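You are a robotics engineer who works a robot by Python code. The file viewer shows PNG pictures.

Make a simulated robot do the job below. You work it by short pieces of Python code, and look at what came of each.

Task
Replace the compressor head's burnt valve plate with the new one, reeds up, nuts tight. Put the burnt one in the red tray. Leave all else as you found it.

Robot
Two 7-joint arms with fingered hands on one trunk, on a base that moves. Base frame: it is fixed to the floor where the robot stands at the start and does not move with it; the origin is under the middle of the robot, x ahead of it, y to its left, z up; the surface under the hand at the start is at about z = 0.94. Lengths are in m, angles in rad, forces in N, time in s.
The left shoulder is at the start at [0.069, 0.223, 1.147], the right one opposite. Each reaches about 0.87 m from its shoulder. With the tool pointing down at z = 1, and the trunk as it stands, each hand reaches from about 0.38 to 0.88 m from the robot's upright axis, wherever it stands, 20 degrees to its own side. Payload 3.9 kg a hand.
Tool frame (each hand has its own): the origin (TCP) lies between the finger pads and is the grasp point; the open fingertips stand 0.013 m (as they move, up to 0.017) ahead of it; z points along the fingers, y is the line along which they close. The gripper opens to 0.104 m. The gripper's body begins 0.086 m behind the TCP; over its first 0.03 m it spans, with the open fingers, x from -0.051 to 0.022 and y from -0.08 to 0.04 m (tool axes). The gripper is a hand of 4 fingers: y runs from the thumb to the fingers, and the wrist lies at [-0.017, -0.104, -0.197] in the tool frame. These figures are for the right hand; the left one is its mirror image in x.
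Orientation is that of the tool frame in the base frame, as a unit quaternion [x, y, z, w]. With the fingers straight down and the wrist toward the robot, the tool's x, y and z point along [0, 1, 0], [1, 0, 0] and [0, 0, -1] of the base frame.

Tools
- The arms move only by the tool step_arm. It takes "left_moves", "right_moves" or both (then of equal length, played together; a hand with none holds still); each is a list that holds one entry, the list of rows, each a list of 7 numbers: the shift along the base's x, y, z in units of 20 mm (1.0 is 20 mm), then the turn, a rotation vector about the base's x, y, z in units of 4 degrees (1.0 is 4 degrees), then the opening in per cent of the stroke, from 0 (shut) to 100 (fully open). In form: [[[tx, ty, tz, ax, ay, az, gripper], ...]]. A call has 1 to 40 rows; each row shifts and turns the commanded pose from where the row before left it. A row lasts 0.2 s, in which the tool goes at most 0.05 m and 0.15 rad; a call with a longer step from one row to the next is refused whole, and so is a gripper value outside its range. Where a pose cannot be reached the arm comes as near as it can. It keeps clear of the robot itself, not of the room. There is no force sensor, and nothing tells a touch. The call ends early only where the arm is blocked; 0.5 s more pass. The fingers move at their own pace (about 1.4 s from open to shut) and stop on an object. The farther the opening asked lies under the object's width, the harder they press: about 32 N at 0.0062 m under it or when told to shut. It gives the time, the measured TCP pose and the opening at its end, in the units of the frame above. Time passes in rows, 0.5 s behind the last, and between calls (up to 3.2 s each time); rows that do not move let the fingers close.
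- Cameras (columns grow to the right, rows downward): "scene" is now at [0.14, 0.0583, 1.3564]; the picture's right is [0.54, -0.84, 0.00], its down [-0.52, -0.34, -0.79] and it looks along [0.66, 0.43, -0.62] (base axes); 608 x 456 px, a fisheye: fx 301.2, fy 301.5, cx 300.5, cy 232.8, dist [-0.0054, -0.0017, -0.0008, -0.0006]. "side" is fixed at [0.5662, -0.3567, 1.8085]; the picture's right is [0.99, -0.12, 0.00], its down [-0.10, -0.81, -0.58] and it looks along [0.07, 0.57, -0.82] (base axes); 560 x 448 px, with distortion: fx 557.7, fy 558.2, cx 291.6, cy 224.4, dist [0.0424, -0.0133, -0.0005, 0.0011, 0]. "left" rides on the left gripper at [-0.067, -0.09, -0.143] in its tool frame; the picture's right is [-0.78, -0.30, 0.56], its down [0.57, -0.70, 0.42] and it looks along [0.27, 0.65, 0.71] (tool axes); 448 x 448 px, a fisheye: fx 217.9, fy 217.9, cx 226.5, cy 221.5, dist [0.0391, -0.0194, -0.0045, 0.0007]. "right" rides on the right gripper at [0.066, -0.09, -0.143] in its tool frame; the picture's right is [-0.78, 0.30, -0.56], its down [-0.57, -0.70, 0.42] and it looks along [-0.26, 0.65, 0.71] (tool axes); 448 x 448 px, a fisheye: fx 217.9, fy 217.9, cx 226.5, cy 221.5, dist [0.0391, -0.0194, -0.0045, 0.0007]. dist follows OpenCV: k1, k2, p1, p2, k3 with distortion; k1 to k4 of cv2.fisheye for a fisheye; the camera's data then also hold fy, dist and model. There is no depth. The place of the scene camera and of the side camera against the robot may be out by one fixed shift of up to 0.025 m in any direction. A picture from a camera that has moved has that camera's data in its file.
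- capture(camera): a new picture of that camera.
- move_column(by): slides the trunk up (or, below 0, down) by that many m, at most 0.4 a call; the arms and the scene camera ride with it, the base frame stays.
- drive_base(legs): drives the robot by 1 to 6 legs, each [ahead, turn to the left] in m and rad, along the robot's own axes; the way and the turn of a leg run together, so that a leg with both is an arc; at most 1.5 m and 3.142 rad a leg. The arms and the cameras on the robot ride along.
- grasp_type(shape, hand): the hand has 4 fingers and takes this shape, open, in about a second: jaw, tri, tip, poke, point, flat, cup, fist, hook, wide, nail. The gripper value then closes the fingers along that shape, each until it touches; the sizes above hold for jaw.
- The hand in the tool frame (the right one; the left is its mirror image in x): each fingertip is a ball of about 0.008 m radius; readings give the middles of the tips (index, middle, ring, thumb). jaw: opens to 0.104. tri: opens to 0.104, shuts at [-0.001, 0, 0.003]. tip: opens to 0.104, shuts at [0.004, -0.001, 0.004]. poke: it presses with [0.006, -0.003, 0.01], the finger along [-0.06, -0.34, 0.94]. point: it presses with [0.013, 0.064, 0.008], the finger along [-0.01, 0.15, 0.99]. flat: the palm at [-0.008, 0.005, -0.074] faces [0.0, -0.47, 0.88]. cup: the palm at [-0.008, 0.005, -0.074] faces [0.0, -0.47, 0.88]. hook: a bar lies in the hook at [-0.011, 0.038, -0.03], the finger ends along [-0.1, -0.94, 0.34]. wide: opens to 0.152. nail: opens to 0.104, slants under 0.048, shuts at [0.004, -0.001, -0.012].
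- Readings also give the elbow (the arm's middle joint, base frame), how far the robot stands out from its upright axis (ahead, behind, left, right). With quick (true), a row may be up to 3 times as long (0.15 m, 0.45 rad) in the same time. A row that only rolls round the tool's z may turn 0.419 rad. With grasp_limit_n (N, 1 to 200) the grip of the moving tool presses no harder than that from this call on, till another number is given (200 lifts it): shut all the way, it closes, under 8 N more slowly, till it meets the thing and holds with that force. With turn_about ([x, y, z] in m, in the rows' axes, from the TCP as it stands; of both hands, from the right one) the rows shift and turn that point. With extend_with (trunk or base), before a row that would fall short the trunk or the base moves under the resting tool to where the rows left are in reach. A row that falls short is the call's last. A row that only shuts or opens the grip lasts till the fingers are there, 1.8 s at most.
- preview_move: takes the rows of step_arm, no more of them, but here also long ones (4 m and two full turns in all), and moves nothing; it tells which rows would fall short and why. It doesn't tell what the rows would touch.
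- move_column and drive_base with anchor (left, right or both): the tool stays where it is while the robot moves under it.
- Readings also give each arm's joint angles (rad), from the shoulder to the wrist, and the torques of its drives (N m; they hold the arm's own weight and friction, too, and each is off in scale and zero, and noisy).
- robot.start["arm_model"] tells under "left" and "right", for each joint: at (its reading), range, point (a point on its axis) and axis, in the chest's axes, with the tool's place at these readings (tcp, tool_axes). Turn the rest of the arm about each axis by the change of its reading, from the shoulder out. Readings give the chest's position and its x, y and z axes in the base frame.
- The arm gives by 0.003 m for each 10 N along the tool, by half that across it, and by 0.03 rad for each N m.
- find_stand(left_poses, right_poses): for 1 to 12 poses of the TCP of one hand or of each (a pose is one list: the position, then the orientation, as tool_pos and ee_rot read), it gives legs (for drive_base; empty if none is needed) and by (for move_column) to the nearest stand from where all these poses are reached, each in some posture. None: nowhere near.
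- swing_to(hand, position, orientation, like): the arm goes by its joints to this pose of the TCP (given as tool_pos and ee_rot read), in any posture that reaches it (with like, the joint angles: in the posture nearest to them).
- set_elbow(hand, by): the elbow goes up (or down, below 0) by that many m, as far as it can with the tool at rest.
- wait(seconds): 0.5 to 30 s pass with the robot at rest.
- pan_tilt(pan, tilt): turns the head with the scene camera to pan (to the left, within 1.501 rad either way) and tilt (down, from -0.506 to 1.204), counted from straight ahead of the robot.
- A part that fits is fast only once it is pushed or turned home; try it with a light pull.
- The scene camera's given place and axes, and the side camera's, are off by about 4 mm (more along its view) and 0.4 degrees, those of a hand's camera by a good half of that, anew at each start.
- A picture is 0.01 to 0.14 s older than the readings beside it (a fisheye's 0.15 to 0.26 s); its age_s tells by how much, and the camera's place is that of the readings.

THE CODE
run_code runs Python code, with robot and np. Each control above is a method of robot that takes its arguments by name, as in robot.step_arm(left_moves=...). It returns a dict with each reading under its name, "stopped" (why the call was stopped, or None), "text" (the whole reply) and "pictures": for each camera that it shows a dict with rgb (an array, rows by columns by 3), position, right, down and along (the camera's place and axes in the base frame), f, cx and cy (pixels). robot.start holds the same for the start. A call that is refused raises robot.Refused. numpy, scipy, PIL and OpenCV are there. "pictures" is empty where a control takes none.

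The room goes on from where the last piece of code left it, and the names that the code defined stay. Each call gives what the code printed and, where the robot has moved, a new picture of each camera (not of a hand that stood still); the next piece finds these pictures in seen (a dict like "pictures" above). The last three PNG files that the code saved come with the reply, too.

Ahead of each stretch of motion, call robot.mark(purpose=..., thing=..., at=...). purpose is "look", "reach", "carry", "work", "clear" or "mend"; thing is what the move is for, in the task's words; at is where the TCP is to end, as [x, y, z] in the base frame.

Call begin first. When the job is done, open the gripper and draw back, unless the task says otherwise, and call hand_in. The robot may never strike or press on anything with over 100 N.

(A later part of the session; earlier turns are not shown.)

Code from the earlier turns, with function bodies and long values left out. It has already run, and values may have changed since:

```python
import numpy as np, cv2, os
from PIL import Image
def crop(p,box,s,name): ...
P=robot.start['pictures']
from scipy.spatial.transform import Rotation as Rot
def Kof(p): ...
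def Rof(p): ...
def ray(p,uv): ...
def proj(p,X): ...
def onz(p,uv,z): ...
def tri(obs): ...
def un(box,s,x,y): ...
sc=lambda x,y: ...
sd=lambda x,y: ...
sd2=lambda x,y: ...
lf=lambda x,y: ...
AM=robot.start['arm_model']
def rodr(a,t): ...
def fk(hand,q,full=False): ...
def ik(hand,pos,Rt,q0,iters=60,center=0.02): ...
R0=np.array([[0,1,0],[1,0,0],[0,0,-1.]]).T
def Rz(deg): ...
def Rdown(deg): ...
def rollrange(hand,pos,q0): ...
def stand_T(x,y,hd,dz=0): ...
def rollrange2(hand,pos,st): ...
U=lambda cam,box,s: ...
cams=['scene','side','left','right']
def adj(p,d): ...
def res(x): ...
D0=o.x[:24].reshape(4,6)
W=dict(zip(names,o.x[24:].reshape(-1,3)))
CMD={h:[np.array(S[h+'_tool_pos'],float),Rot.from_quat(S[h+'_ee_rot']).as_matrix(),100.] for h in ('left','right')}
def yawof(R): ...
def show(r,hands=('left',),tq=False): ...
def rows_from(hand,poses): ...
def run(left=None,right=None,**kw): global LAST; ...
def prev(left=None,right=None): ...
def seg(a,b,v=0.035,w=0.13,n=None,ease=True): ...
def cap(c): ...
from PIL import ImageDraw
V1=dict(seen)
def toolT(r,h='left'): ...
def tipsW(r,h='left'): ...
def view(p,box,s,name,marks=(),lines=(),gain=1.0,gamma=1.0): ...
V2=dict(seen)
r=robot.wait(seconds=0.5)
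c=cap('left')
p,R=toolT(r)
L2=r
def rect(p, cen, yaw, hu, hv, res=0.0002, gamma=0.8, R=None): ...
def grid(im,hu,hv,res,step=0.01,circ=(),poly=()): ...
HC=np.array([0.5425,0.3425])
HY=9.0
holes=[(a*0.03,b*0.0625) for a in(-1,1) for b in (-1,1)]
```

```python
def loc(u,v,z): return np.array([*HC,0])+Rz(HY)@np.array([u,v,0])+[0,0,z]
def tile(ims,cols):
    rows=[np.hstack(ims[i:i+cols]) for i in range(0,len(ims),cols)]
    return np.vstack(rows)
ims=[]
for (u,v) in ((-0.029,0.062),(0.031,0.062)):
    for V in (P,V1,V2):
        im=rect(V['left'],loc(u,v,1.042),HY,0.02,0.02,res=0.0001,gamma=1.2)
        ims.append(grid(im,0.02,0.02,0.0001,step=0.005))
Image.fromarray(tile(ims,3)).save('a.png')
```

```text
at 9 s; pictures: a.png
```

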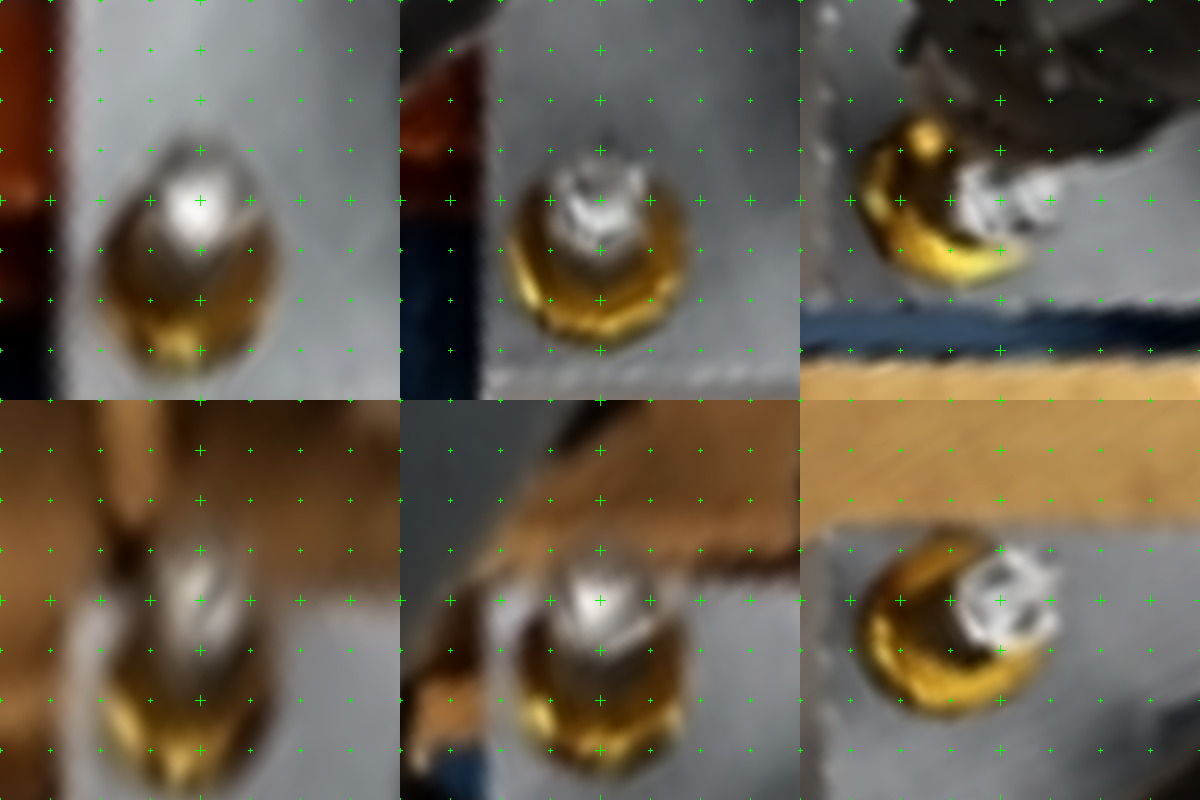

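```python
def circ(c,r,n=40,ph=0):
    t=np.radians(ph)+np.linspace(0,2*np.pi,n+1); return np.array(c)+np.c_[r*np.cos(t),r*np.sin(t),0*t]
def zoom(p,X,half,s,lines=(),marks=(),gamma=1.0):
    u=proj(p,X); box=(int(u[0])-half,int(u[1])-half,int(u[0])+half,int(u[1])+half)
    view(p,box,s,'/tmp/_z.png',marks=marks,lines=lines,gamma=gamma); return np.array(Image.open('/tmp/_z.png'))
def nutlines(c,zb,zt,ph,zf):
    return [circ([c[0],c[1],zf],0.009),circ([c[0],c[1],zb],0.009),circ([c[0],c[1],zb],0.00577,6,ph),circ([c[0],c[1],zt],0.00577,6,ph)]
ims=[]
for (u,v) in ((-0.029,0.062),(0.031,0.062)):
    c=loc(u,v,1.037)
    for V in (V1,V2):
        ims.append(zoom(V['left'],c,16,11,gamma=0.8))
        ims.append(zoom(V['left'],c,16,11,lines=nutlines(c,1.0335,1.0415,9,1.0315),gamma=0.8))
Image.fromarray(tile(ims,4)).save('a.png')
```

```text
at 9 s; pictures: _z.png, a.png
```

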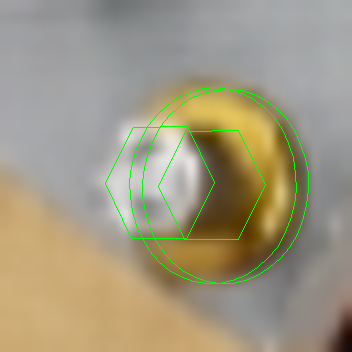

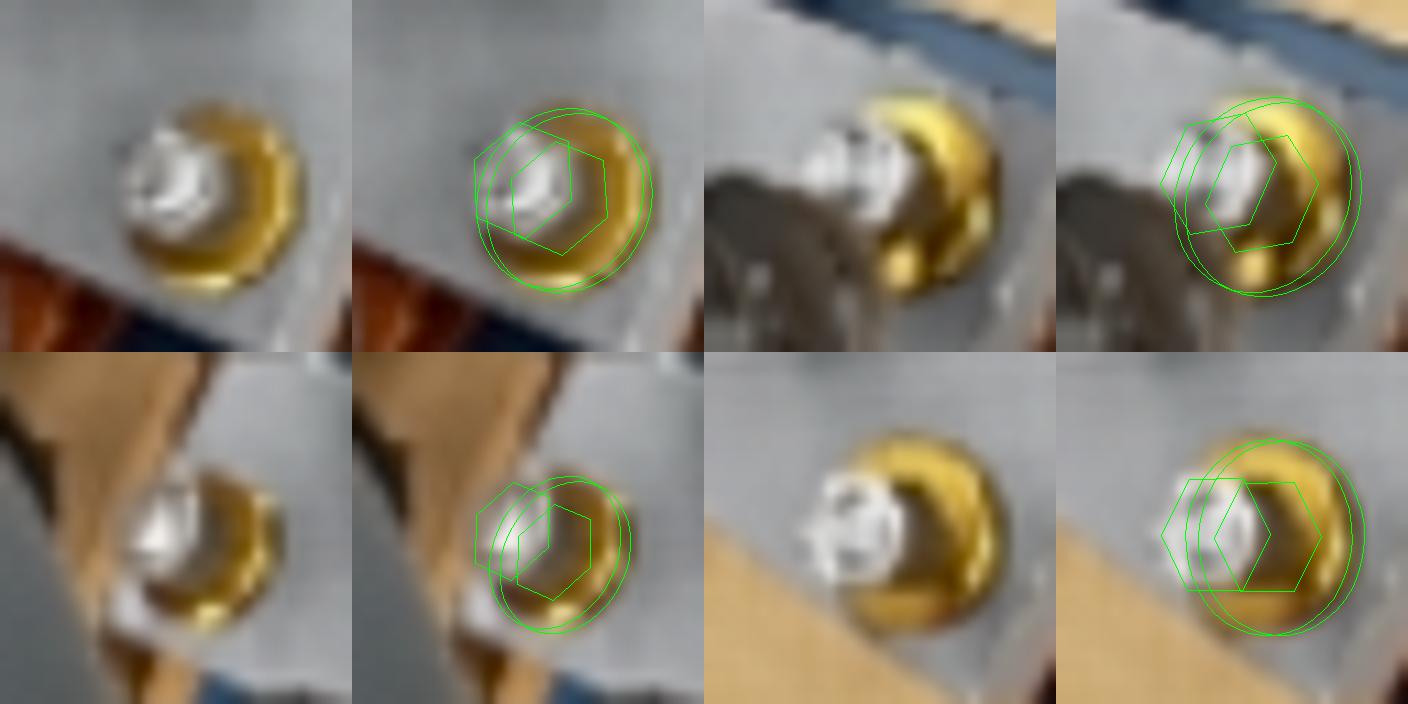

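```python
def view_arr(p,box,s,marks=(),lines=(),gamma=1.0):
    a=(p['rgb'].astype(float)/255)**gamma
    im=Image.fromarray((a*255).astype(np.uint8)).crop(box); im=im.resize((im.width*s,im.height*s),Image.BICUBIC)
    d=ImageDraw.Draw(im); f=lambda X:(np.atleast_2d(proj(p,X))-box[:2]+.5)*s-.5
    for X in marks:
        for u in f(X): d.ellipse([u[0]-3,u[1]-3,u[0]+3,u[1]+3],outline=(255,0,255))
    for L in lines: d.line([tuple(u) for u in f(L)],fill=(0,255,0))
    return np.array(im)
def zoom(p,X,half,s,lines=(),marks=(),gamma=1.0):
    u=proj(p,X); box=(int(u[0])-half,int(u[1])-half,int(u[0])+half,int(u[1])+half)
    return view_arr(p,box,s,marks=marks,lines=lines,gamma=gamma)
def save(a,n='a.png'): Image.fromarray(a).save(n)
NUT={'NL':loc(-0.029,0.0618,0),'FL':loc(0.031,0.0618,0),'NR':loc(-0.029,-0.0625,0),'FR':loc(0.031,-0.0625,0)}
PC=np.array([-0.0036,-0.001,0.0035])   # pinch centre in the left tool frame, shape tip
OFF=np.array([-0.0012,0.0008,0.0008])  # reading minus command
def pinch(c,zball,yaw,g,off=None):
    R=Rdown(yaw); return (np.array([c[0],c[1],zball])-R@PC-(OFF if off is None else off),R,g)
def mount(r,c,h='left'):
    p,R=toolT(r,h); return R.T@(c['position']-p)
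robot.mark(purpose='reach',thing='near left nut',at=list(pinch(NUT['NL'],1.0405,-125,21)[0]))
r=run(left=seg(CMD['left'],pinch(NUT['NL'],1.0405,-125,22),v=0.012)+[pinch(NUT['NL'],1.0405,-125,22)]); show(r,tq=True)
c=cap('left'); print(mount(r,c)); print(tipsW(r)[[0,3]],tipsW(r)[[0,3]].mean(0)-NUT['NL'])
n=NUT['NL']
save(np.hstack([zoom(c,n+[0,0,1.04],36,9,gamma=0.7),zoom(c,n+[0,0,1.04],36,9,lines=nutlines(n,1.0335,1.0415,9,1.0315),marks=[tipsW(r)[[0,3]]],gamma=0.7)]))
```

```text
left pos [0.5078 0.3964 1.0448] err mm [0.  1.1 1.6] yaw -125.2 rot err [-0.03 -0.11 -0.17] w 0.0217 t 9.9 stop None
   q [1.157, 1.41, -0.836, 1.351, 2.272, -2.007, -1.733] tq [14.1, 10.29, 8.33, 0.48, -0.17, -0.22, -0.2] tips [[-0.0078, 0.0182, 0.0038], [0.0114, -0.0031, -0.046], [0.0304, -0.0077, -0.0538], [0.0006, -0.02, 0.0027]]
[-0.067  -0.0907 -0.1437]
[[0.4909 0.386  1.041 ]
 [0.5198 0.4124 1.0421]] [0.0012 0.0002 1.0415]
at 10 s; pictures: scene, left, side, a.png
```

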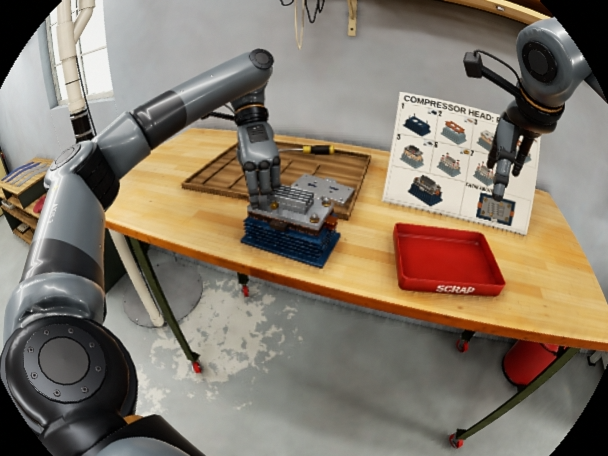

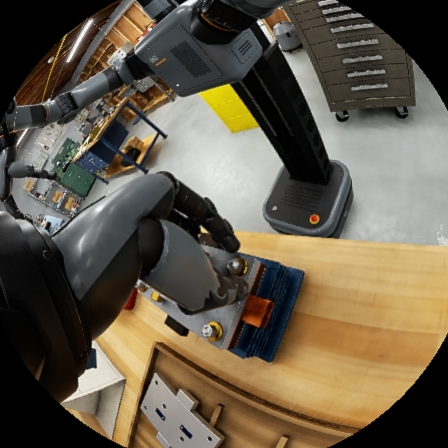

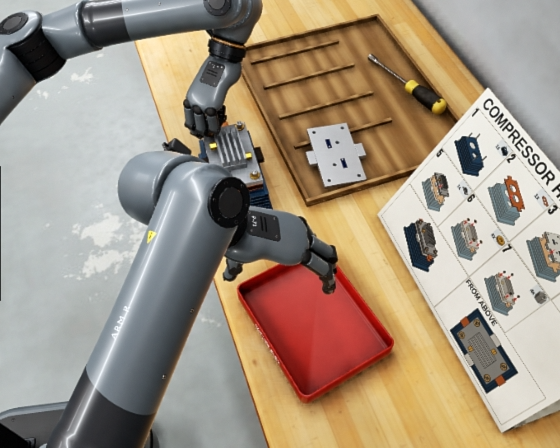

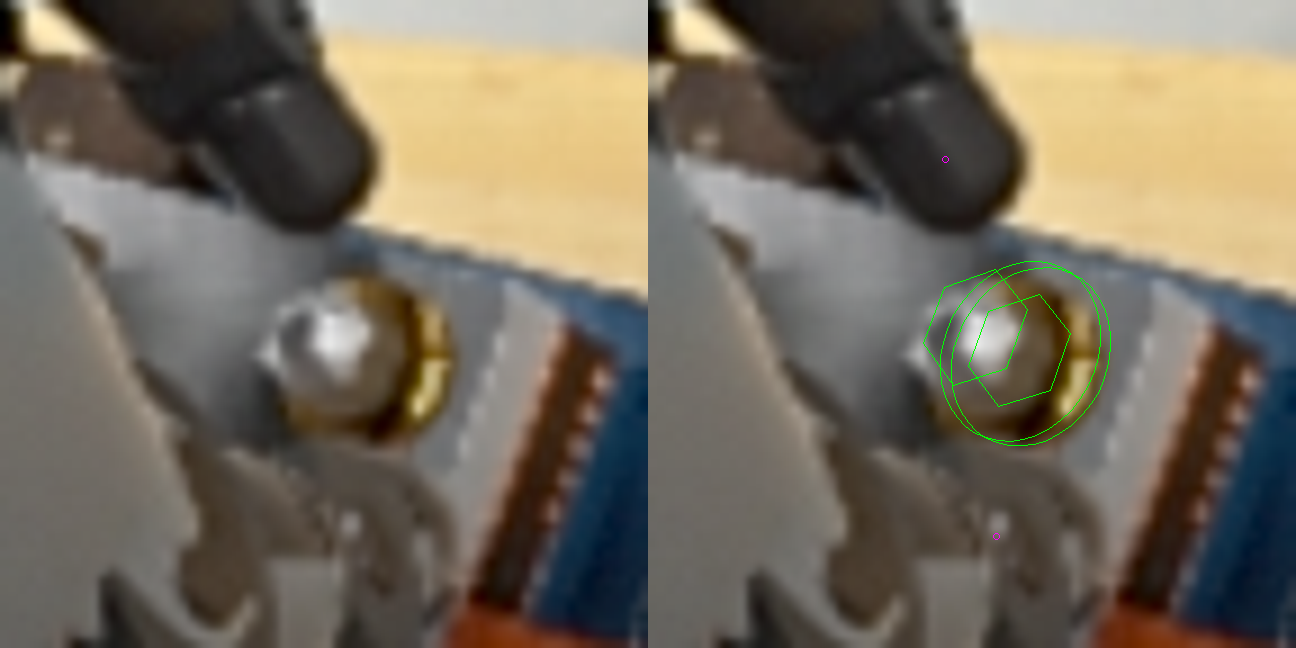

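```python
OFF=np.array([-0.0004,0.001,0.0016])
robot.mark(purpose='work',thing='near left nut',at=list(pinch(NUT['NL'],1.0405,-85,0)[0]))
r=run(left=[pinch(NUT['NL'],1.0405,-125,22),pinch(NUT['NL'],1.0405,-125,0),pinch(NUT['NL'],1.0405,-125,0)]); show(r,tq=True)
c=cap('left'); print(mount(r,c)); print(tipsW(r)[[0,3]],tipsW(r)[[0,3]].mean(0)-NUT['NL'])
save(np.hstack([zoom(c,n+[0,0,1.04],36,9,gamma=0.7),zoom(c,n+[0,0,1.04],36,9,lines=nutlines(n,1.0335,1.0415,9,1.0315),marks=[tipsW(r)[[0,3]]],gamma=0.7)]))
```

```text
left pos [0.5056 0.396  1.0459] err mm [-1.4  0.9  3.5] yaw -125.0 rot err [ 0.07 -0.14 -0.02] w 0.0028 t 11.4 stop None
   q [1.155, 1.415, -0.834, 1.358, 2.276, -2.005, -1.73] tq [11.4, 9.16, 7.06, 0.7, -0.1, 0.07, -0.33] tips [[-0.0072, 0.0047, 0.0036], [0.0109, -0.0028, -0.048], [0.0298, -0.0069, -0.0569], [0.0012, -0.0082, 0.0019]]
[-0.0677 -0.0901 -0.1457]
[[0.497  0.3963 1.0423]
 [0.5113 0.402  1.044 ]] [-0.      0.0002  1.0432]
at 12 s; pictures: scene, left, side, a.png
```

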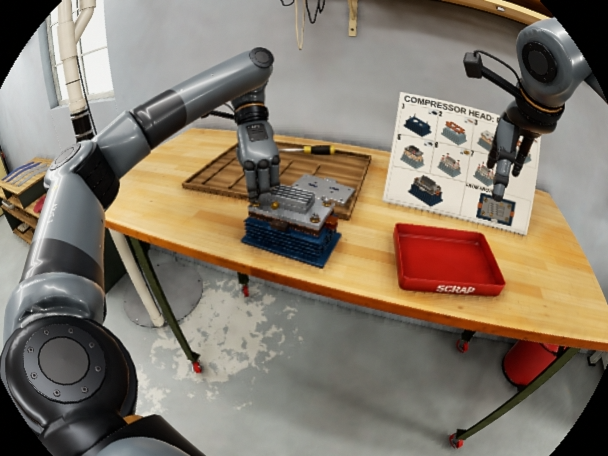

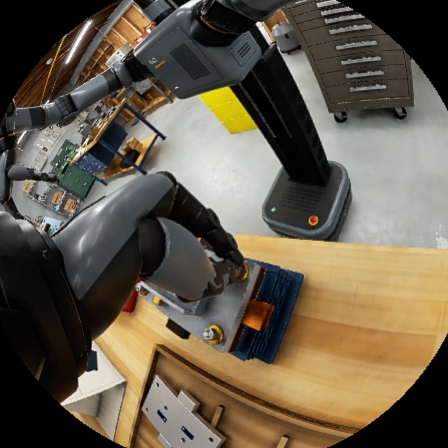

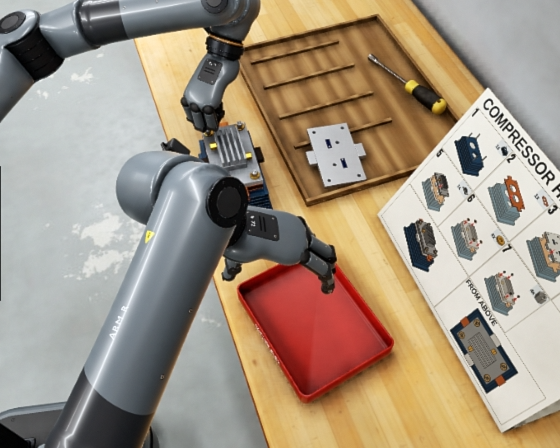

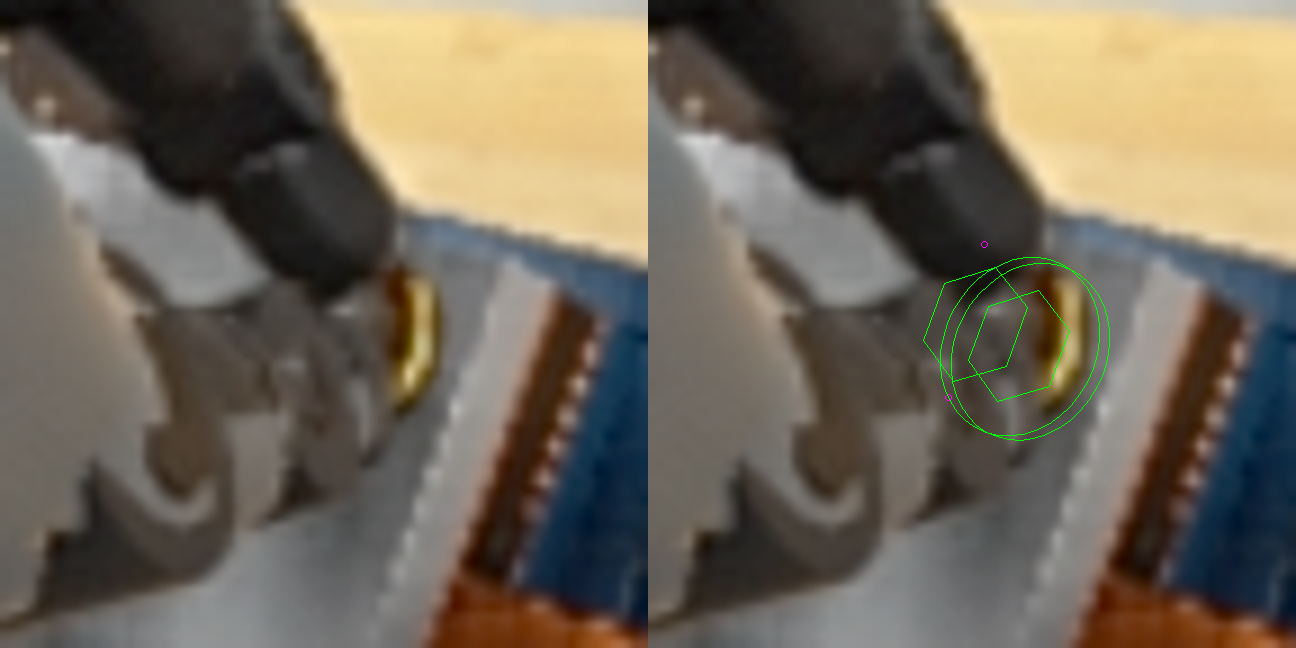

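```python
r=robot.wait(seconds=0.5); show(r,tq=True)
def fix(p,name): return adj(p,D0[cams.index(name)])
cs=fix(cap('scene'),'scene'); cd=fix(cap('side'),'side'); c=cap('left'); print(mount(r,c))
T=tipsW(r)[[0,3]]
save(tile([zoom(cs,n+[0,0,1.045],24,12,gamma=0.6),zoom(cs,n+[0,0,1.045],24,12,lines=nutlines(n,1.0335,1.0415,9,1.0315),marks=[T],gamma=0.6),
 zoom(cd,n+[0,0,1.045],24,12,gamma=0.6),zoom(cd,n+[0,0,1.045],24,12,lines=nutlines(n,1.0335,1.0415,9,1.0315),marks=[T],gamma=0.6)],2))
save(np.hstack([zoom(c,n+[0,0,1.04],30,11,gamma=0.5),zoom(c,n+[0,0,1.04],30,11,lines=nutlines(n,1.0335,1.0415,9,1.0315),marks=[T],gamma=0.5)]),'b.png')
```

```text
left pos [0.5029 0.3972 1.0502] err mm [-4.1  2.1  7.8] yaw -124.9 rot err [0.21 0.29 0.09] w 0.0005 t 12.6 stop None
   q [1.161, 1.417, -0.833, 1.358, 2.279, -2.014, -1.724] tq [13.41, 8.43, 7.7, 0.3, -0.21, 1.09, -0.51] tips [[-0.0068, 0.0029, 0.0028], [0.0109, -0.0028, -0.0523], [0.03, -0.0061, -0.0602], [0.0012, -0.004, 0.0016]]
[-0.0665 -0.0909 -0.143 ]
at 13 s; pictures: scene, side, a.png, b.png
```

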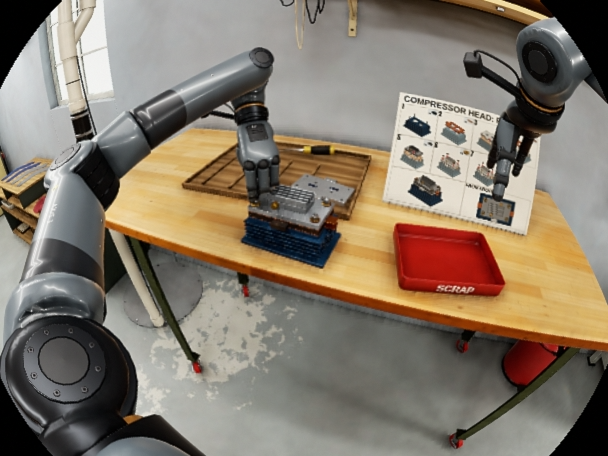

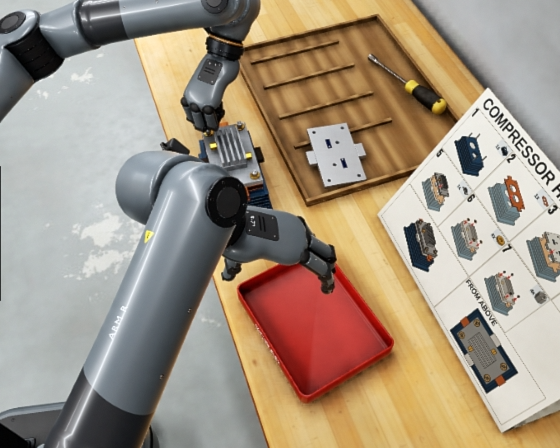

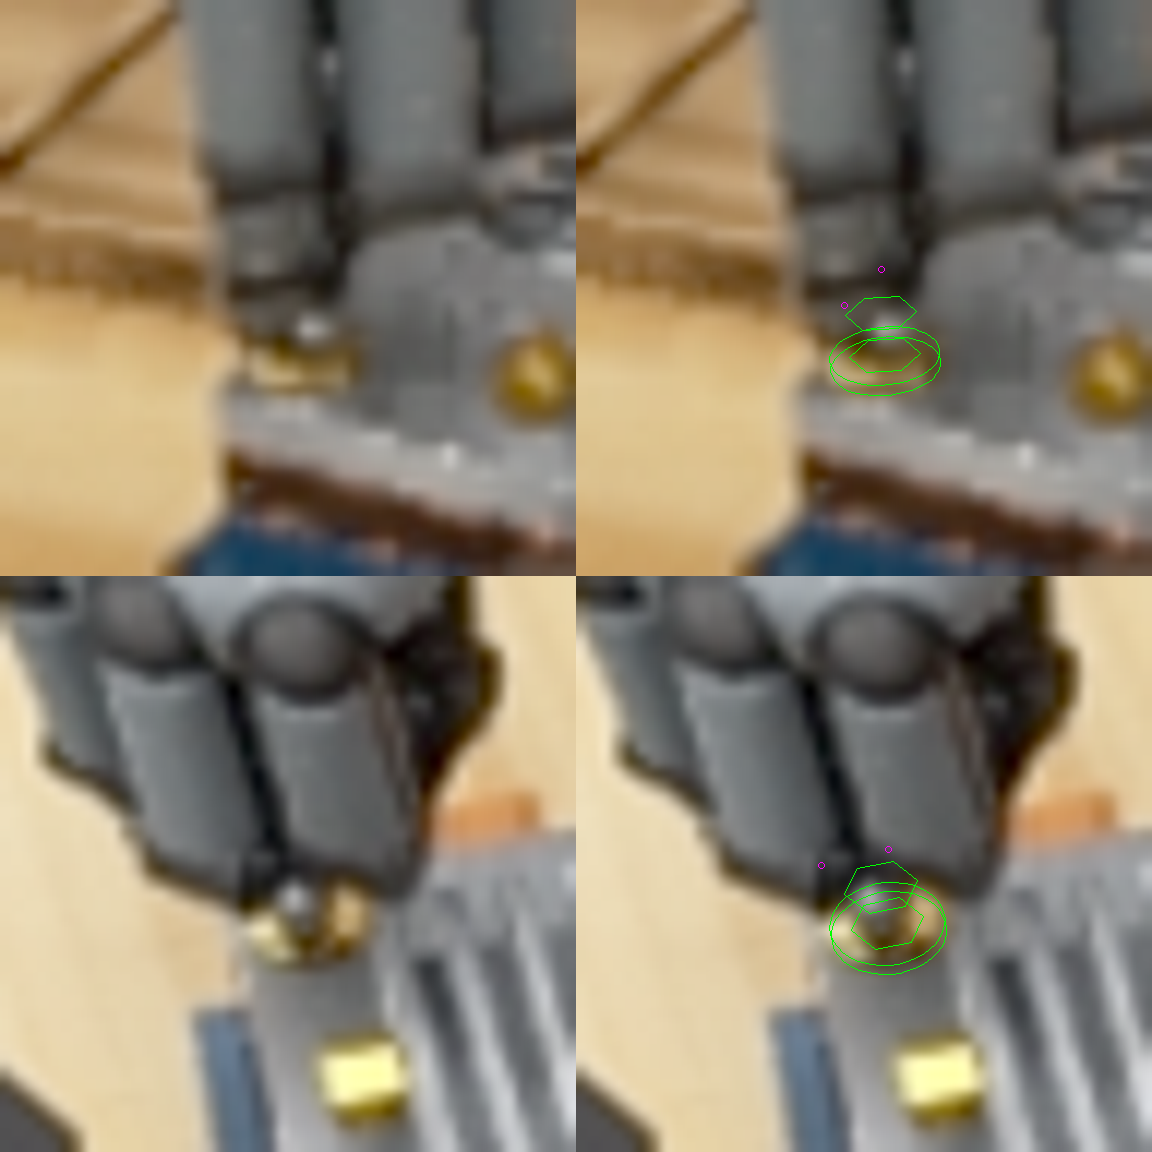

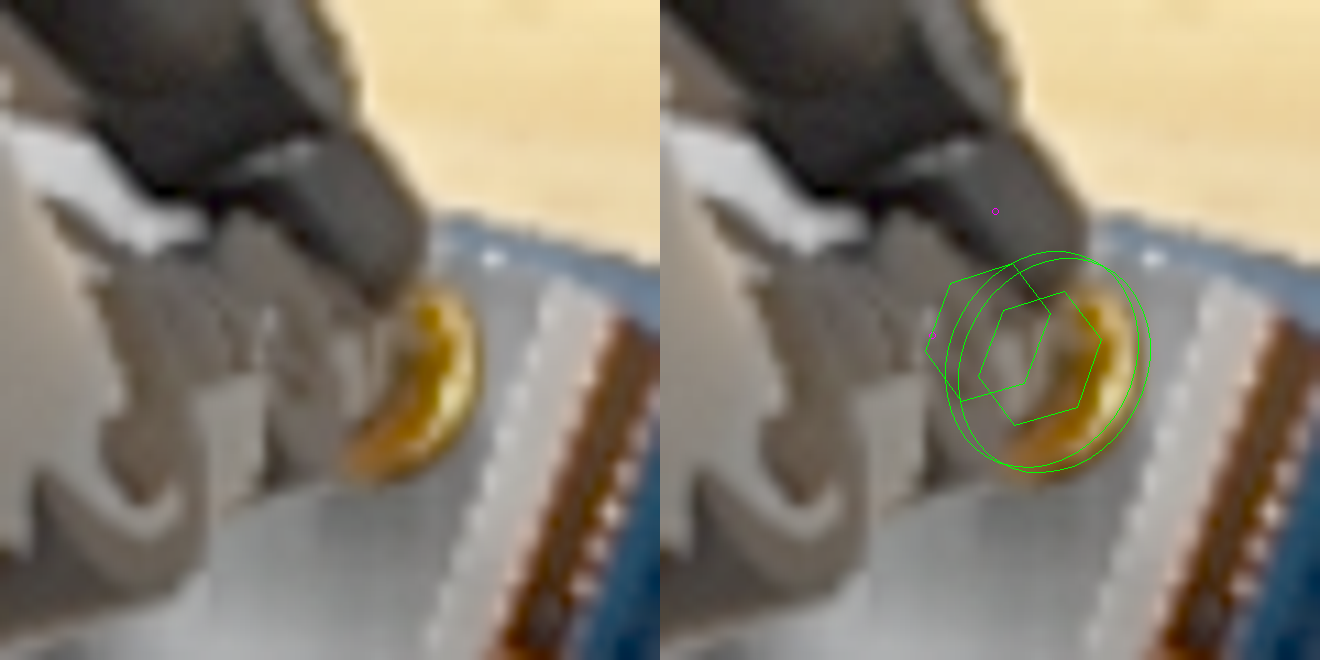

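```python
robot.mark(purpose='mend',thing='near left nut',at=list(pinch(NUT['NL'],1.038,-125,0)[0]))
r=run(left=[pinch(NUT['NL'],1.0405,-125,20),pinch(NUT['NL'],1.038,-125,20)]); show(r,tq=True)
r=run(left=[pinch(NUT['NL'],1.038,-125,0)],grasp_limit_n=10); show(r,tq=True)
r=robot.wait(seconds=0.5); show(r,tq=True); print(tipsW(r)[[0,3]]-NUT['NL'])
c=cap('left'); T=tipsW(r)[[0,3]]
save(np.hstack([zoom(c,n+[0,0,1.04],30,11,gamma=0.5),zoom(c,n+[0,0,1.04],30,11,lines=nutlines(n,1.0335,1.0415,9,1.0315),marks=[T],gamma=0.5)]),'b.png')
```

```text
left pos [0.5059 0.3966 1.0445] err mm [-1.1  1.5  4.6] yaw -125.0 rot err [ 0.    0.   -0.02] w 0.0234 t 14.1 stop None
   q [1.152, 1.417, -0.833, 1.361, 2.278, -2.005, -1.731] tq [14.18, 9.41, 8.42, 0.22, -0.15, -0.15, -0.16] tips [[-0.0077, 0.0177, 0.0041], [0.0109, -0.0036, -0.0462], [0.0299, -0.0071, -0.0544], [0.0002, -0.0193, 0.0035]]
left pos [0.5032 0.3959 1.0479] err mm [-3.8  0.8  8. ] yaw -125.0 rot err [ 0.    0.   -0.02] w 0.0051 t 15.8 stop None
   q [1.155, 1.417, -0.831, 1.361, 2.279, -2.007, -1.728] tq [12.98, 9.22, 7.83, -0.23, -0.55, 0.59, -0.38] tips [[-0.0071, 0.0012, 0.0019], [0.0099, -0.0032, -0.0526], [0.0308, -0.0069, -0.0594], [0.0, -0.0057, -0.0004]]
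left pos [0.5031 0.3959 1.0479] err mm [-3.9  0.8  8. ] yaw -125.0 rot err [ 0.    0.   -0.02] w 0.005 t 16.3 stop None
   q [1.155, 1.417, -0.831, 1.361, 2.279, -2.009, -1.728] tq [12.46, 9.25, 7.34, 0.56, -0.61, 0.51, -0.38] tips [[-0.0071, 0.0012, 0.0019], [0.0113, -0.0036, -0.0563], [0.03, -0.0062, -0.0636], [0.0, -0.0057, -0.0004]]
[[-0.0076 -0.      1.046 ]
 [ 0.0022  0.0016  1.0483]]
at 16 s; pictures: scene, left, side, b.png
```

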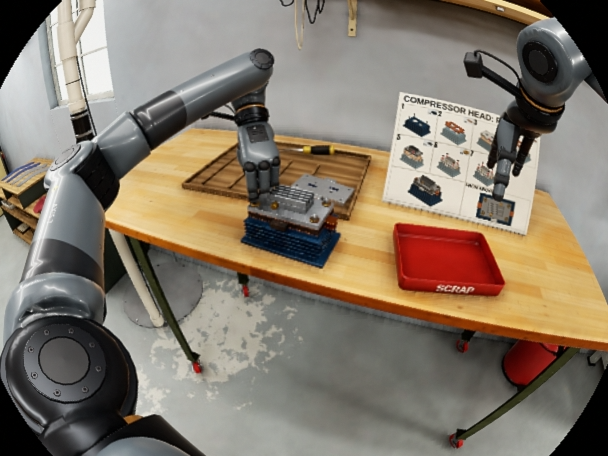

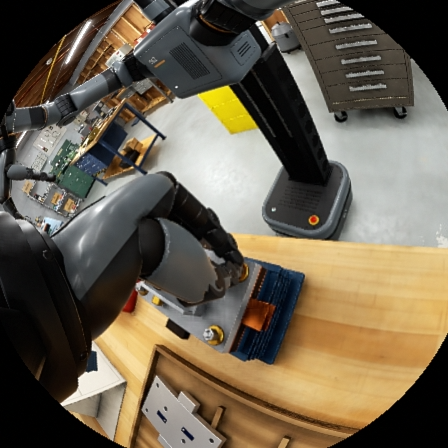

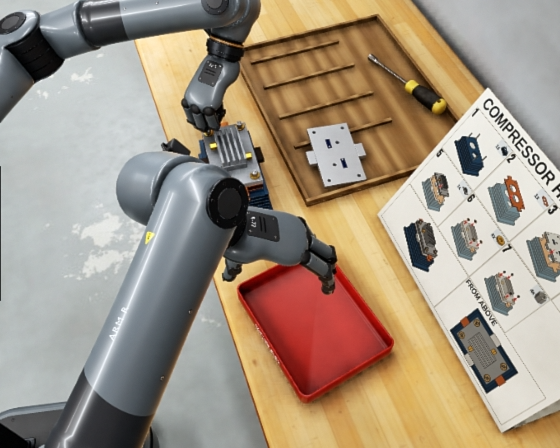

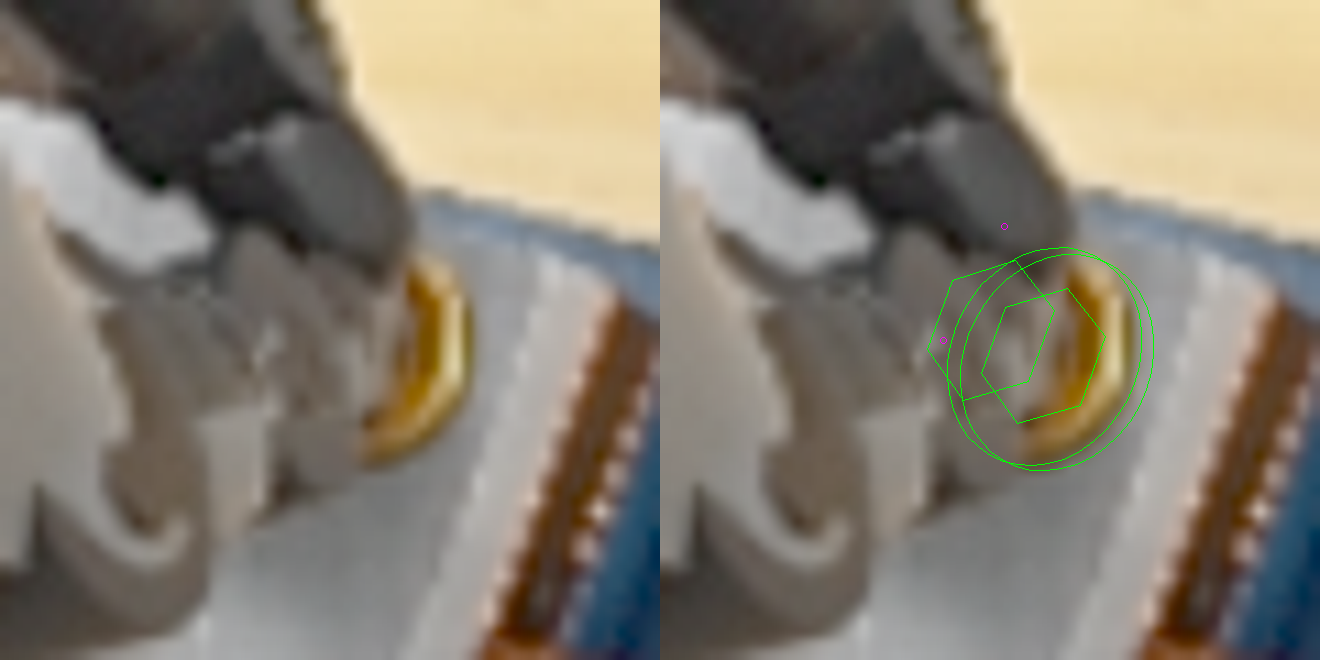

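```python
cs0=fix(P['scene'],'scene'); cd0=fix(P['side'],'side')
print('legs',onz(cs0,(197,372),0),onz(cs0,(457,445),0),onz(cs0,(246,295),0))
print('edge',onz(cd0,(133,30),0.942),onz(cd0,(268,447),0.942),onz(cs0,(78,215),0.942),onz(cs0,(600,341),0.942))
view(V2['left'],(130,0,380,260),4,'a.png',lines=[np.array([[0,0,0],[0,0,1.3]]),np.array([[0.1,-0.1,0.9],[0.1,0.1,0.9],[0.1,0.1,1.2],[0.1,-0.1,1.2],[0.1,-0.1,0.9]]),np.array([[0.25,-0.25,0.0],[0.25,0.25,0.0],[-0.25,0.25,0.0]])],gamma=0.7)
dc=(W['drv_cap']+W['drv_sock'])/2; dv=W['drv_sock']-W['drv_cap']; dyaw=np.degrees(np.arctan2(dv[1],dv[0]))-90
print(dc,dyaw)
ims=[grid(rect(p,[dc[0],dc[1],0.962],dyaw,0.05,0.14,res=0.00025),0.05,0.14,0.00025) for p in (cd0,cs0,adj(P['right'],D0[3]))]
save(np.vstack(ims),'b.png')
```

```text
legs [0.3826 0.8125 0.    ] [ 0.6884 -0.4325  0.    ] [0.9223 0.9407 0.    ]
edge [0.3263 0.857  0.942 ] [ 0.5604 -0.1545  0.942 ] [0.2822 0.9333 0.942 ] [ 0.614  -0.3901  0.942 ]
[0.9351 0.5777 0.9614] 29.621866400003384
at 16 s; pictures: a.png, b.png
```

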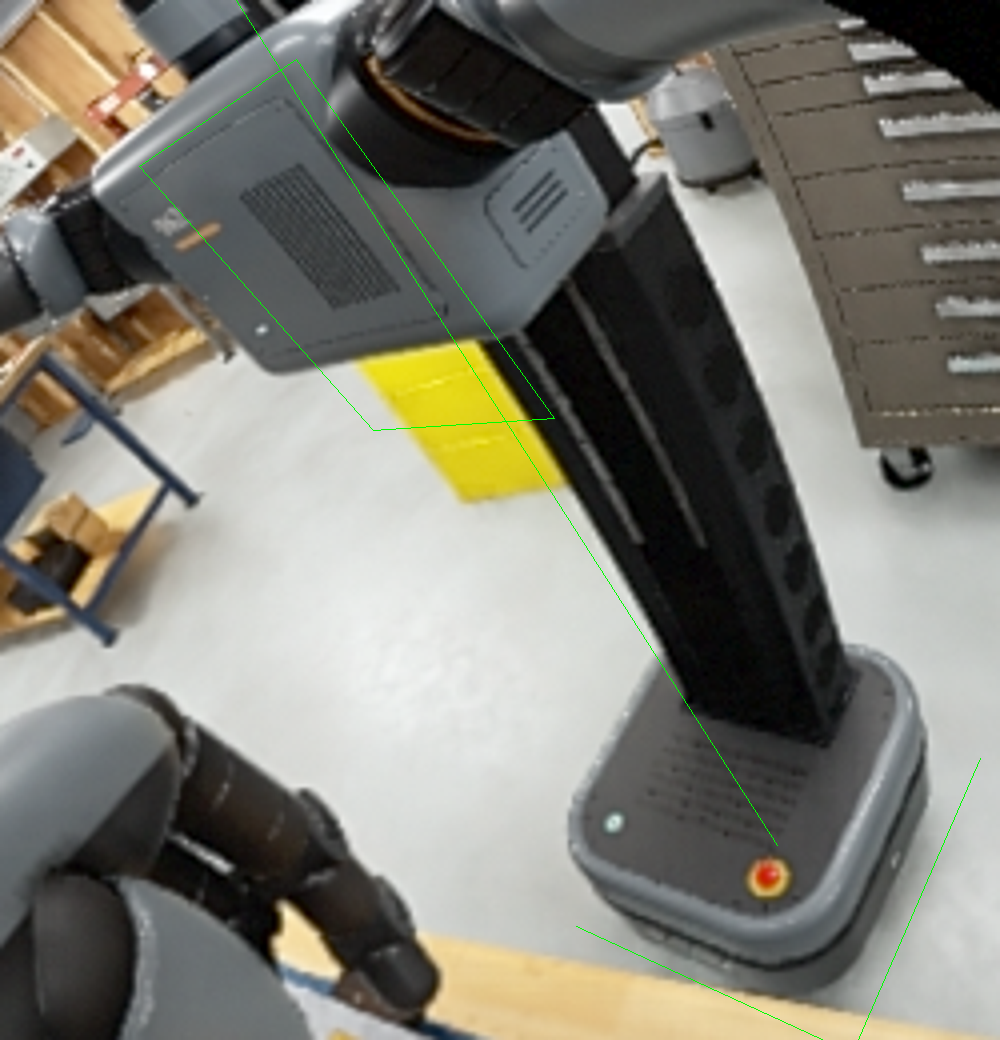

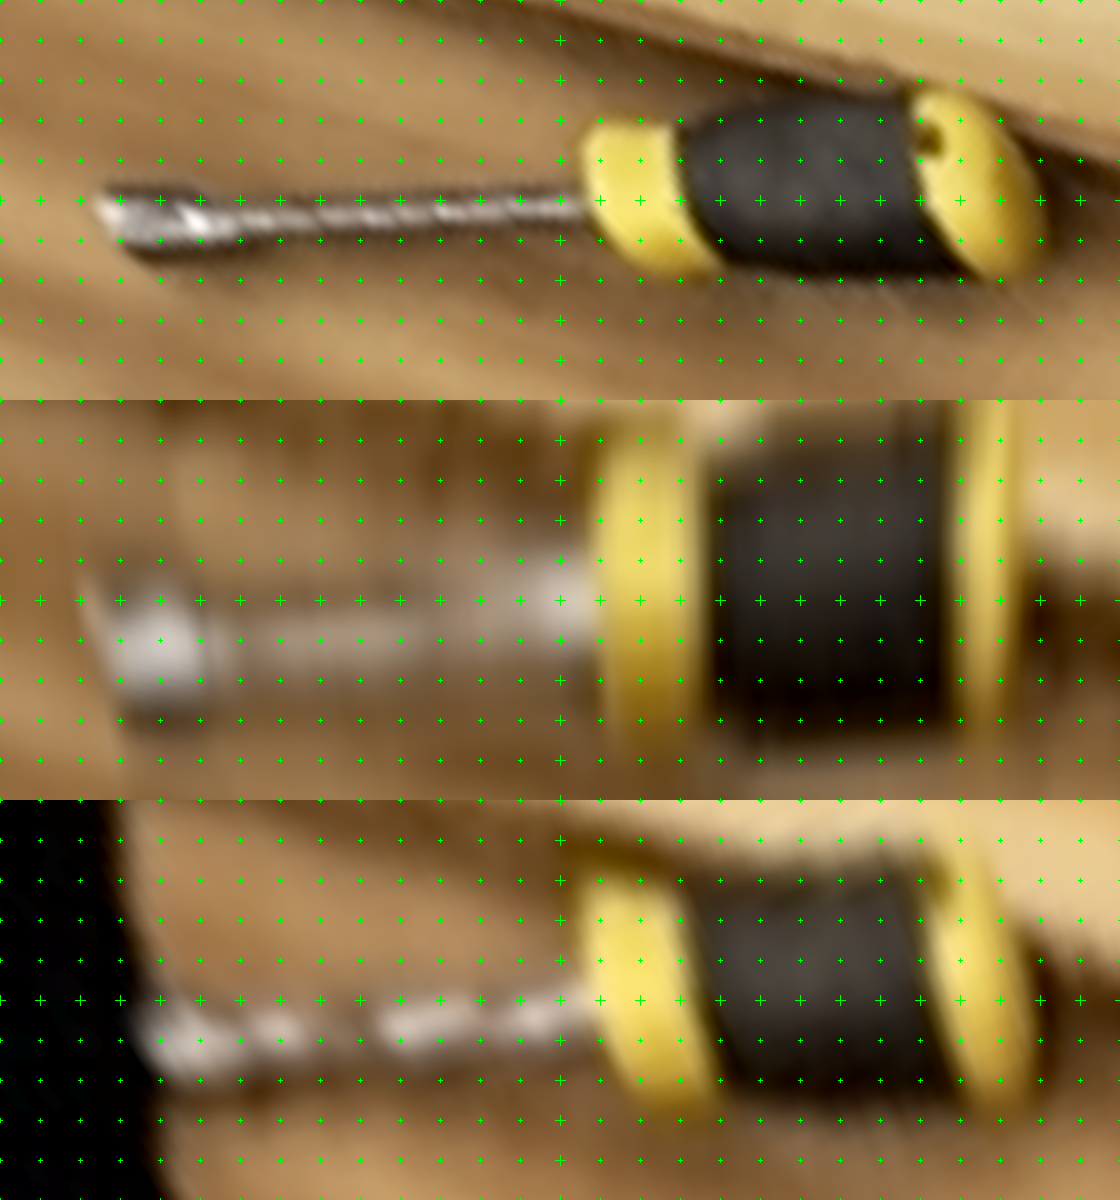

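```python
def ikW(hand,pos,R,st,q0=None,iters=100):
    c,Rc=st; return ik(hand,Rc.T@(np.array(pos)-c),Rc.T@R,AM[hand]['at'] if q0 is None else q0,iters)
def margin(hand,q):
    rng=np.array(AM[hand]['range']); return np.minimum(q-rng[:,0],rng[:,1]-q).min()
def rollW(hand,pos,st,y0):
    q,e1,e2=ikW(hand,pos,Rdown(y0),st)
    if e1>0.002 or e2>0.01: return None
    out=[]
    for sg in (-1,1):
        qq=q.copy(); a=y0
        while abs(a-y0)<330:
            q2,e1,e2=ikW(hand,pos,Rdown(a+sg*15),st,qq,40)
            if e1>0.002 or e2>0.01 or np.abs(q2-qq).max()>0.9: break
            qq=q2;a+=sg*15
        out.append(a)
    return out
dC=np.array([dc[0],dc[1],0.963]); Rd=Rz(dyaw)
def drvpt(v): return dC+Rd@[0,v,0]
def Rtilt(yaw,t): return Rz(yaw)@Rot.from_euler('y',-t,degrees=True).as_matrix()@R0
for (x,y,hd) in [(0.12,0.15,20),(0.17,0.17,20),(0.2,0.2,15),(0.2,0.25,13),(0.15,0.2,25),(0.2,0.17,10)]:
    print('stand',x,y,hd)
    for dz in (0.2,0.3):
        st=stand_T(x,y,hd,dz); print('  dz',dz,[rollW('right',NUT[k]+[0,0,1.227],st,45) for k in NUT])
    st=stand_T(x,y,hd,0)
    print('  driver',[(t,np.round(ikW('left',drvpt(-0.045),Rtilt(dyaw,t),st)[1:],3)) for t in (0,15,30)])
```

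```text
stand 0.12 0.15 20
  dz 0.2 [[-285, 75], [-90, 75], [-285, 75], [-285, 60]]
  dz 0.3 [[-285, 75], [-285, 75], [-270, 75], [-285, 60]]
  driver [(0, array([0.092, 0.057])), (15, array([0.051, 0.069])), (30, array([0.02 , 0.044]))]
stand 0.17 0.17 20
  dz 0.2 [[-285, 90], [-285, 75], [-270, 75], [-285, 75]]
  dz 0.3 [[-285, 90], [-285, 75], [-270, 75], [-270, 75]]
  driver [(0, array([0.042, 0.023])), (15, array([0., 0.])), (30, array([0., 0.]))]
stand 0.2 0.2 15
  dz 0.2 [[-285, 90], [-285, 75], [-270, 75], [-285, 75]]
  dz 0.3 [[-285, 90], [-285, 75], [-270, 75], [-270, 75]]
  driver [(0, array([0., 0.])), (15, array([0., 0.])), (30, array([0., 0.]))]
stand 0.2 0.25 13
  dz 0.2 [[-285, 90], [-285, 75], None, [-285, 60]]
  dz 0.3 [[-285, 90], [-285, 75], None, [-285, 60]]
  driver [(0, array([0., 0.])), (15, array([0., 0.])), (30, array([0., 0.]))]
stand 0.15 0.2 25
  dz 0.2 [[-270, 90], [-285, 75], [-270, 75], [-285, 60]]
  dz 0.3 [[-285, 90], [-285, 75], None, [-270, 60]]
  driver [(0, array([0.089, 0.049])), (15, array([0.035, 0.047])), (30, array([0.009, 0.012]))]
stand 0.2 0.17 10
  dz 0.2 [[-285, 90], [-285, 75], [-285, 75], [-285, 75]]
  dz 0.3 [[-285, 90], [-285, 75], [-285, 75], [-285, 75]]
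  driver [(0, array([0., 0.])), (15, array([0., 0.])), (30, array([0., 0.]))]
at 16 s; pictures: none, as the robot has not moved
```

```python
STAND=(0.18,0.17,18)
for dz in (0.1,0.2):
    st=stand_T(*STAND,dz)
    print('dz',dz)
    for k in ('FL','NR'):
        q=None
        for a in range(45,-271,-30):
            q,e1,e2=ikW('right',NUT[k]+[0,0,1.227],Rdown(a),st,q,100 if q is None else 60)
            el=st[0]+st[1]@fk('right',q,True)[2][3]
            print(' ',k,a,np.round(q,2),round(e1,3),'elbow',np.round(el,2))
    print(' left nuts',[rollW('left',NUT[k]+[0,0,1.035],st,0) for k in NUT])
    print(' left plate/red/ribs',[rollW('left',p,st,0) for p in ([0.749,0.384,0.96],[0.62,0.05,0.97],[0.7,0.56,0.97])])
```

```text
dz 0.1
  FL 45 [ 1.82  0.77 -1.11  1.79 -1.7   1.41 -2.14] 0.0 elbow [ 0.6  -0.    1.38]
  FL 15 [ 2.08  0.67 -1.33  1.7  -1.63  1.57 -1.61] 0.0 elbow [0.57 0.04 1.44]
  FL -15 [ 2.32  0.51 -1.59  1.5  -1.38  1.69 -1.22] 0.0 elbow [0.52 0.09 1.48]
  FL -45 [ 2.45  0.33 -1.83  1.25 -1.05  1.81 -0.92] 0.0 elbow [0.48 0.13 1.48]
  FL -75 [ 2.51  0.16 -2.1   1.02 -0.67  1.94 -0.64] 0.0 elbow [0.46 0.17 1.47]
  FL -105 [ 2.56  0.05 -2.44  0.95 -0.17  1.98 -0.33] 0.005 elbow [0.44 0.19 1.46]
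  FL -135 [ 2.42  0.15 -2.37  0.93 -0.02  1.98  0.22] 0.005 elbow [0.48 0.17 1.45]
  FL -165 [ 2.2   0.34 -2.03  0.98 -0.13  1.84  0.87] 0.0 elbow [0.54 0.13 1.43]
  FL -195 [ 1.83  0.53 -1.4   1.14 -0.61  1.62  1.6 ] 0.0 elbow [0.6  0.07 1.36]
  FL -225 [ 1.85  0.74 -1.45  1.42 -0.63  1.25  2.06] 0.0 elbow [0.6  0.01 1.38]
  FL -255 [ 2.04  0.9  -1.65  1.66 -0.68  0.89  2.56] 0.0 elbow [ 0.58 -0.03  1.43]
  NR 45 [ 1.67  1.19 -0.91  2.24 -1.55  1.45 -2.11] 0.0 elbow [ 0.58 -0.13  1.37]
  NR 15 [ 2.02  1.07 -1.19  2.18 -1.53  1.64 -1.53] 0.0 elbow [ 0.56 -0.08  1.43]
  NR -15 [ 2.34  0.92 -1.53  2.04 -1.33  1.72 -1.08] 0.0 elbow [ 0.52 -0.03  1.49]
  NR -45 [ 2.5   0.76 -1.76  1.86 -1.07  1.79 -0.72] 0.0 elbow [0.49 0.01 1.52]
  NR -75 [ 2.52  0.65 -1.92  1.7  -0.81  1.87 -0.37] 0.0 elbow [0.49 0.04 1.52]
  NR -105 [ 2.42  0.65 -1.95  1.6  -0.6   1.92  0.07] 0.0 elbow [0.51 0.05 1.5 ]
  NR -135 [ 2.16  0.74 -1.75  1.57 -0.53  1.91  0.66] 0.0 elbow [0.56 0.02 1.45]
  NR -165 [ 1.76  0.82 -1.32  1.6  -0.64  1.83  1.31] 0.0 elbow [ 0.61 -0.02  1.36]
  NR -195 [ 1.46  0.86 -0.97  1.7  -0.82  1.69  1.87] 0.0 elbow [ 0.62 -0.05  1.29]
  NR -225 [ 1.44  1.07 -0.97  1.88 -0.87  1.39  2.28] 0.0 elbow [ 0.6  -0.11  1.31]
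  NR -255 [ 1.82  1.36 -1.37  2.09 -0.83  1.01  2.66] 0.0 elbow [ 0.55 -0.16  1.39]
 left nuts [None, [-240, 15], [-30, 45], [-255, 120]]
 left plate/red/ribs [[-135, 90], [-165, 75], [-180, 180]]
dz 0.2
  FL 45 [ 1.69  0.74 -1.23  1.9  -1.89  1.3  -2.01] 0.0 elbow [ 0.61 -0.    1.44]
  FL 15 [ 1.93  0.6  -1.4   1.8  -1.81  1.5  -1.46] 0.0 elbow [0.59 0.05 1.49]
  FL -15 [ 2.14  0.43 -1.6   1.59 -1.54  1.62 -1.04] 0.0 elbow [0.55 0.11 1.53]
  FL -45 [ 2.23  0.27 -1.76  1.34 -1.23  1.74 -0.73] 0.0 elbow [0.52 0.15 1.53]
  FL -75 [ 2.3   0.14 -1.99  1.11 -0.83  1.82 -0.46] 0.0 elbow [0.5  0.18 1.53]
  FL -105 [ 2.23  0.1  -2.09  0.95 -0.55  1.91 -0.08] 0.0 elbow [0.51 0.18 1.5 ]
  FL -135 [ 2.04  0.19 -1.93  0.91 -0.5   1.91  0.45] 0.0 elbow [0.55 0.16 1.47]
  FL -165 [ 1.71  0.32 -1.43  0.99 -0.8   1.83  1.11] 0.0 elbow [0.59 0.11 1.4 ]
  FL -195 [ 1.42  0.39 -1.02  1.18 -1.12  1.69  1.69] 0.0 elbow [0.61 0.07 1.34]
  FL -225 [ 1.34  0.56 -1.    1.45 -1.21  1.38  2.2 ] 0.0 elbow [0.62 0.02 1.33]
  FL -255 [ 1.53  0.8  -1.25  1.7  -1.23  0.98  2.77] 0.0 elbow [ 0.62 -0.03  1.4 ]
  NR 45 [ 1.53  1.16 -1.05  2.38 -1.81  1.34 -1.98] 0.0 elbow [ 0.59 -0.13  1.43]
  NR 15 [ 1.84  0.98 -1.29  2.31 -1.78  1.59 -1.35] 0.0 elbow [ 0.59 -0.06  1.49]
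  NR -15 [ 2.15  0.79 -1.57  2.14 -1.52  1.65 -0.86] 0.0 elbow [0.56 0.   1.55]
  NR -45 [ 2.27  0.65 -1.74  1.95 -1.23  1.69 -0.51] 0.0 elbow [0.54 0.05 1.57]
  NR -75 [ 2.29  0.58 -1.87  1.78 -0.95  1.73 -0.19] 0.0 elbow [0.54 0.07 1.57]
  NR -105 [ 2.21  0.59 -1.91  1.68 -0.74  1.75  0.18] 0.0 elbow [0.55 0.06 1.55]
  NR -135 [ 2.03  0.69 -1.82  1.65 -0.64  1.72  0.64] 0.0 elbow [0.59 0.03 1.51]
  NR -165 [ 1.87  0.84 -1.72  1.71 -0.6   1.55  1.09] 0.0 elbow [ 0.6  -0.02  1.48]
  NR -195 [ 1.81  1.02 -1.69  1.86 -0.58  1.28  1.48] 0.0 elbow [ 0.6  -0.07  1.47]
  NR -225 [ 1.8   1.21 -1.69  2.04 -0.66  0.98  1.93] 0.0 elbow [ 0.58 -0.13  1.47]
  NR -255 [ 1.95  1.35 -1.81  2.21 -0.86  0.69  2.52] 0.0 elbow [ 0.55 -0.16  1.5 ]
 left nuts [[-255, 90], [-240, 90], [-270, 60], [-255, 60]]
 left plate/red/ribs [[-105, 120], [-150, 45], [-120, 150]]
at 16 s; pictures: none, as the robot has not moved
```

```python
robot.mark(purpose='clear',thing='near left nut',at=[0.52,0.36,1.13])
a=pinch(NUT['NL'],1.041,-125,22); b=pinch(NUT['NL'],1.085,-115,30)
Lp=[a,a]+seg(a,b,v=0.03)+seg(b,(np.array([0.54,0.33,1.13]),Rdown(11),60),w=0.145,ease=False)
Rp=seg(CMD['right'],(np.array([0.43,-0.2,1.26]),Rdown(15),100),n=len(Lp))
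print(prev(Lp,Rp))
r=run(Lp,Rp,grasp_limit_n=200); show(r,('left','right'))
```

```text
every row is in reach
left fingertips at the last pose, as now bent (base frame): [[0.541, 0.325, 1.134], [0.533, 0.342, 1.193], [0.526, 0.36, 1.199], [0.532, 0.33, 1.136]]
right fingertips at the last pose, as now bent (base frame): [[0.484, -0.174, 1.256], [0.491, -0.196, 1.255], [0.497, -0.219, 1.259], [0.372, -0.216, 1.258]]
left pos [0.5382 0.331  1.1359] err mm [-1.8  1.   5.9] yaw 11.1 rot err [-0.06 -0.25  0.12] w 0.0616 t 21.1 stop None
right pos [ 0.4298 -0.2012  1.2599] err mm [-0.2 -1.2 -0.1] yaw 15.1 rot err [-0.05 -0.25  0.11] w 0.1036 t 21.1 stop None
at 21 s; pictures: scene, right, left, side
```

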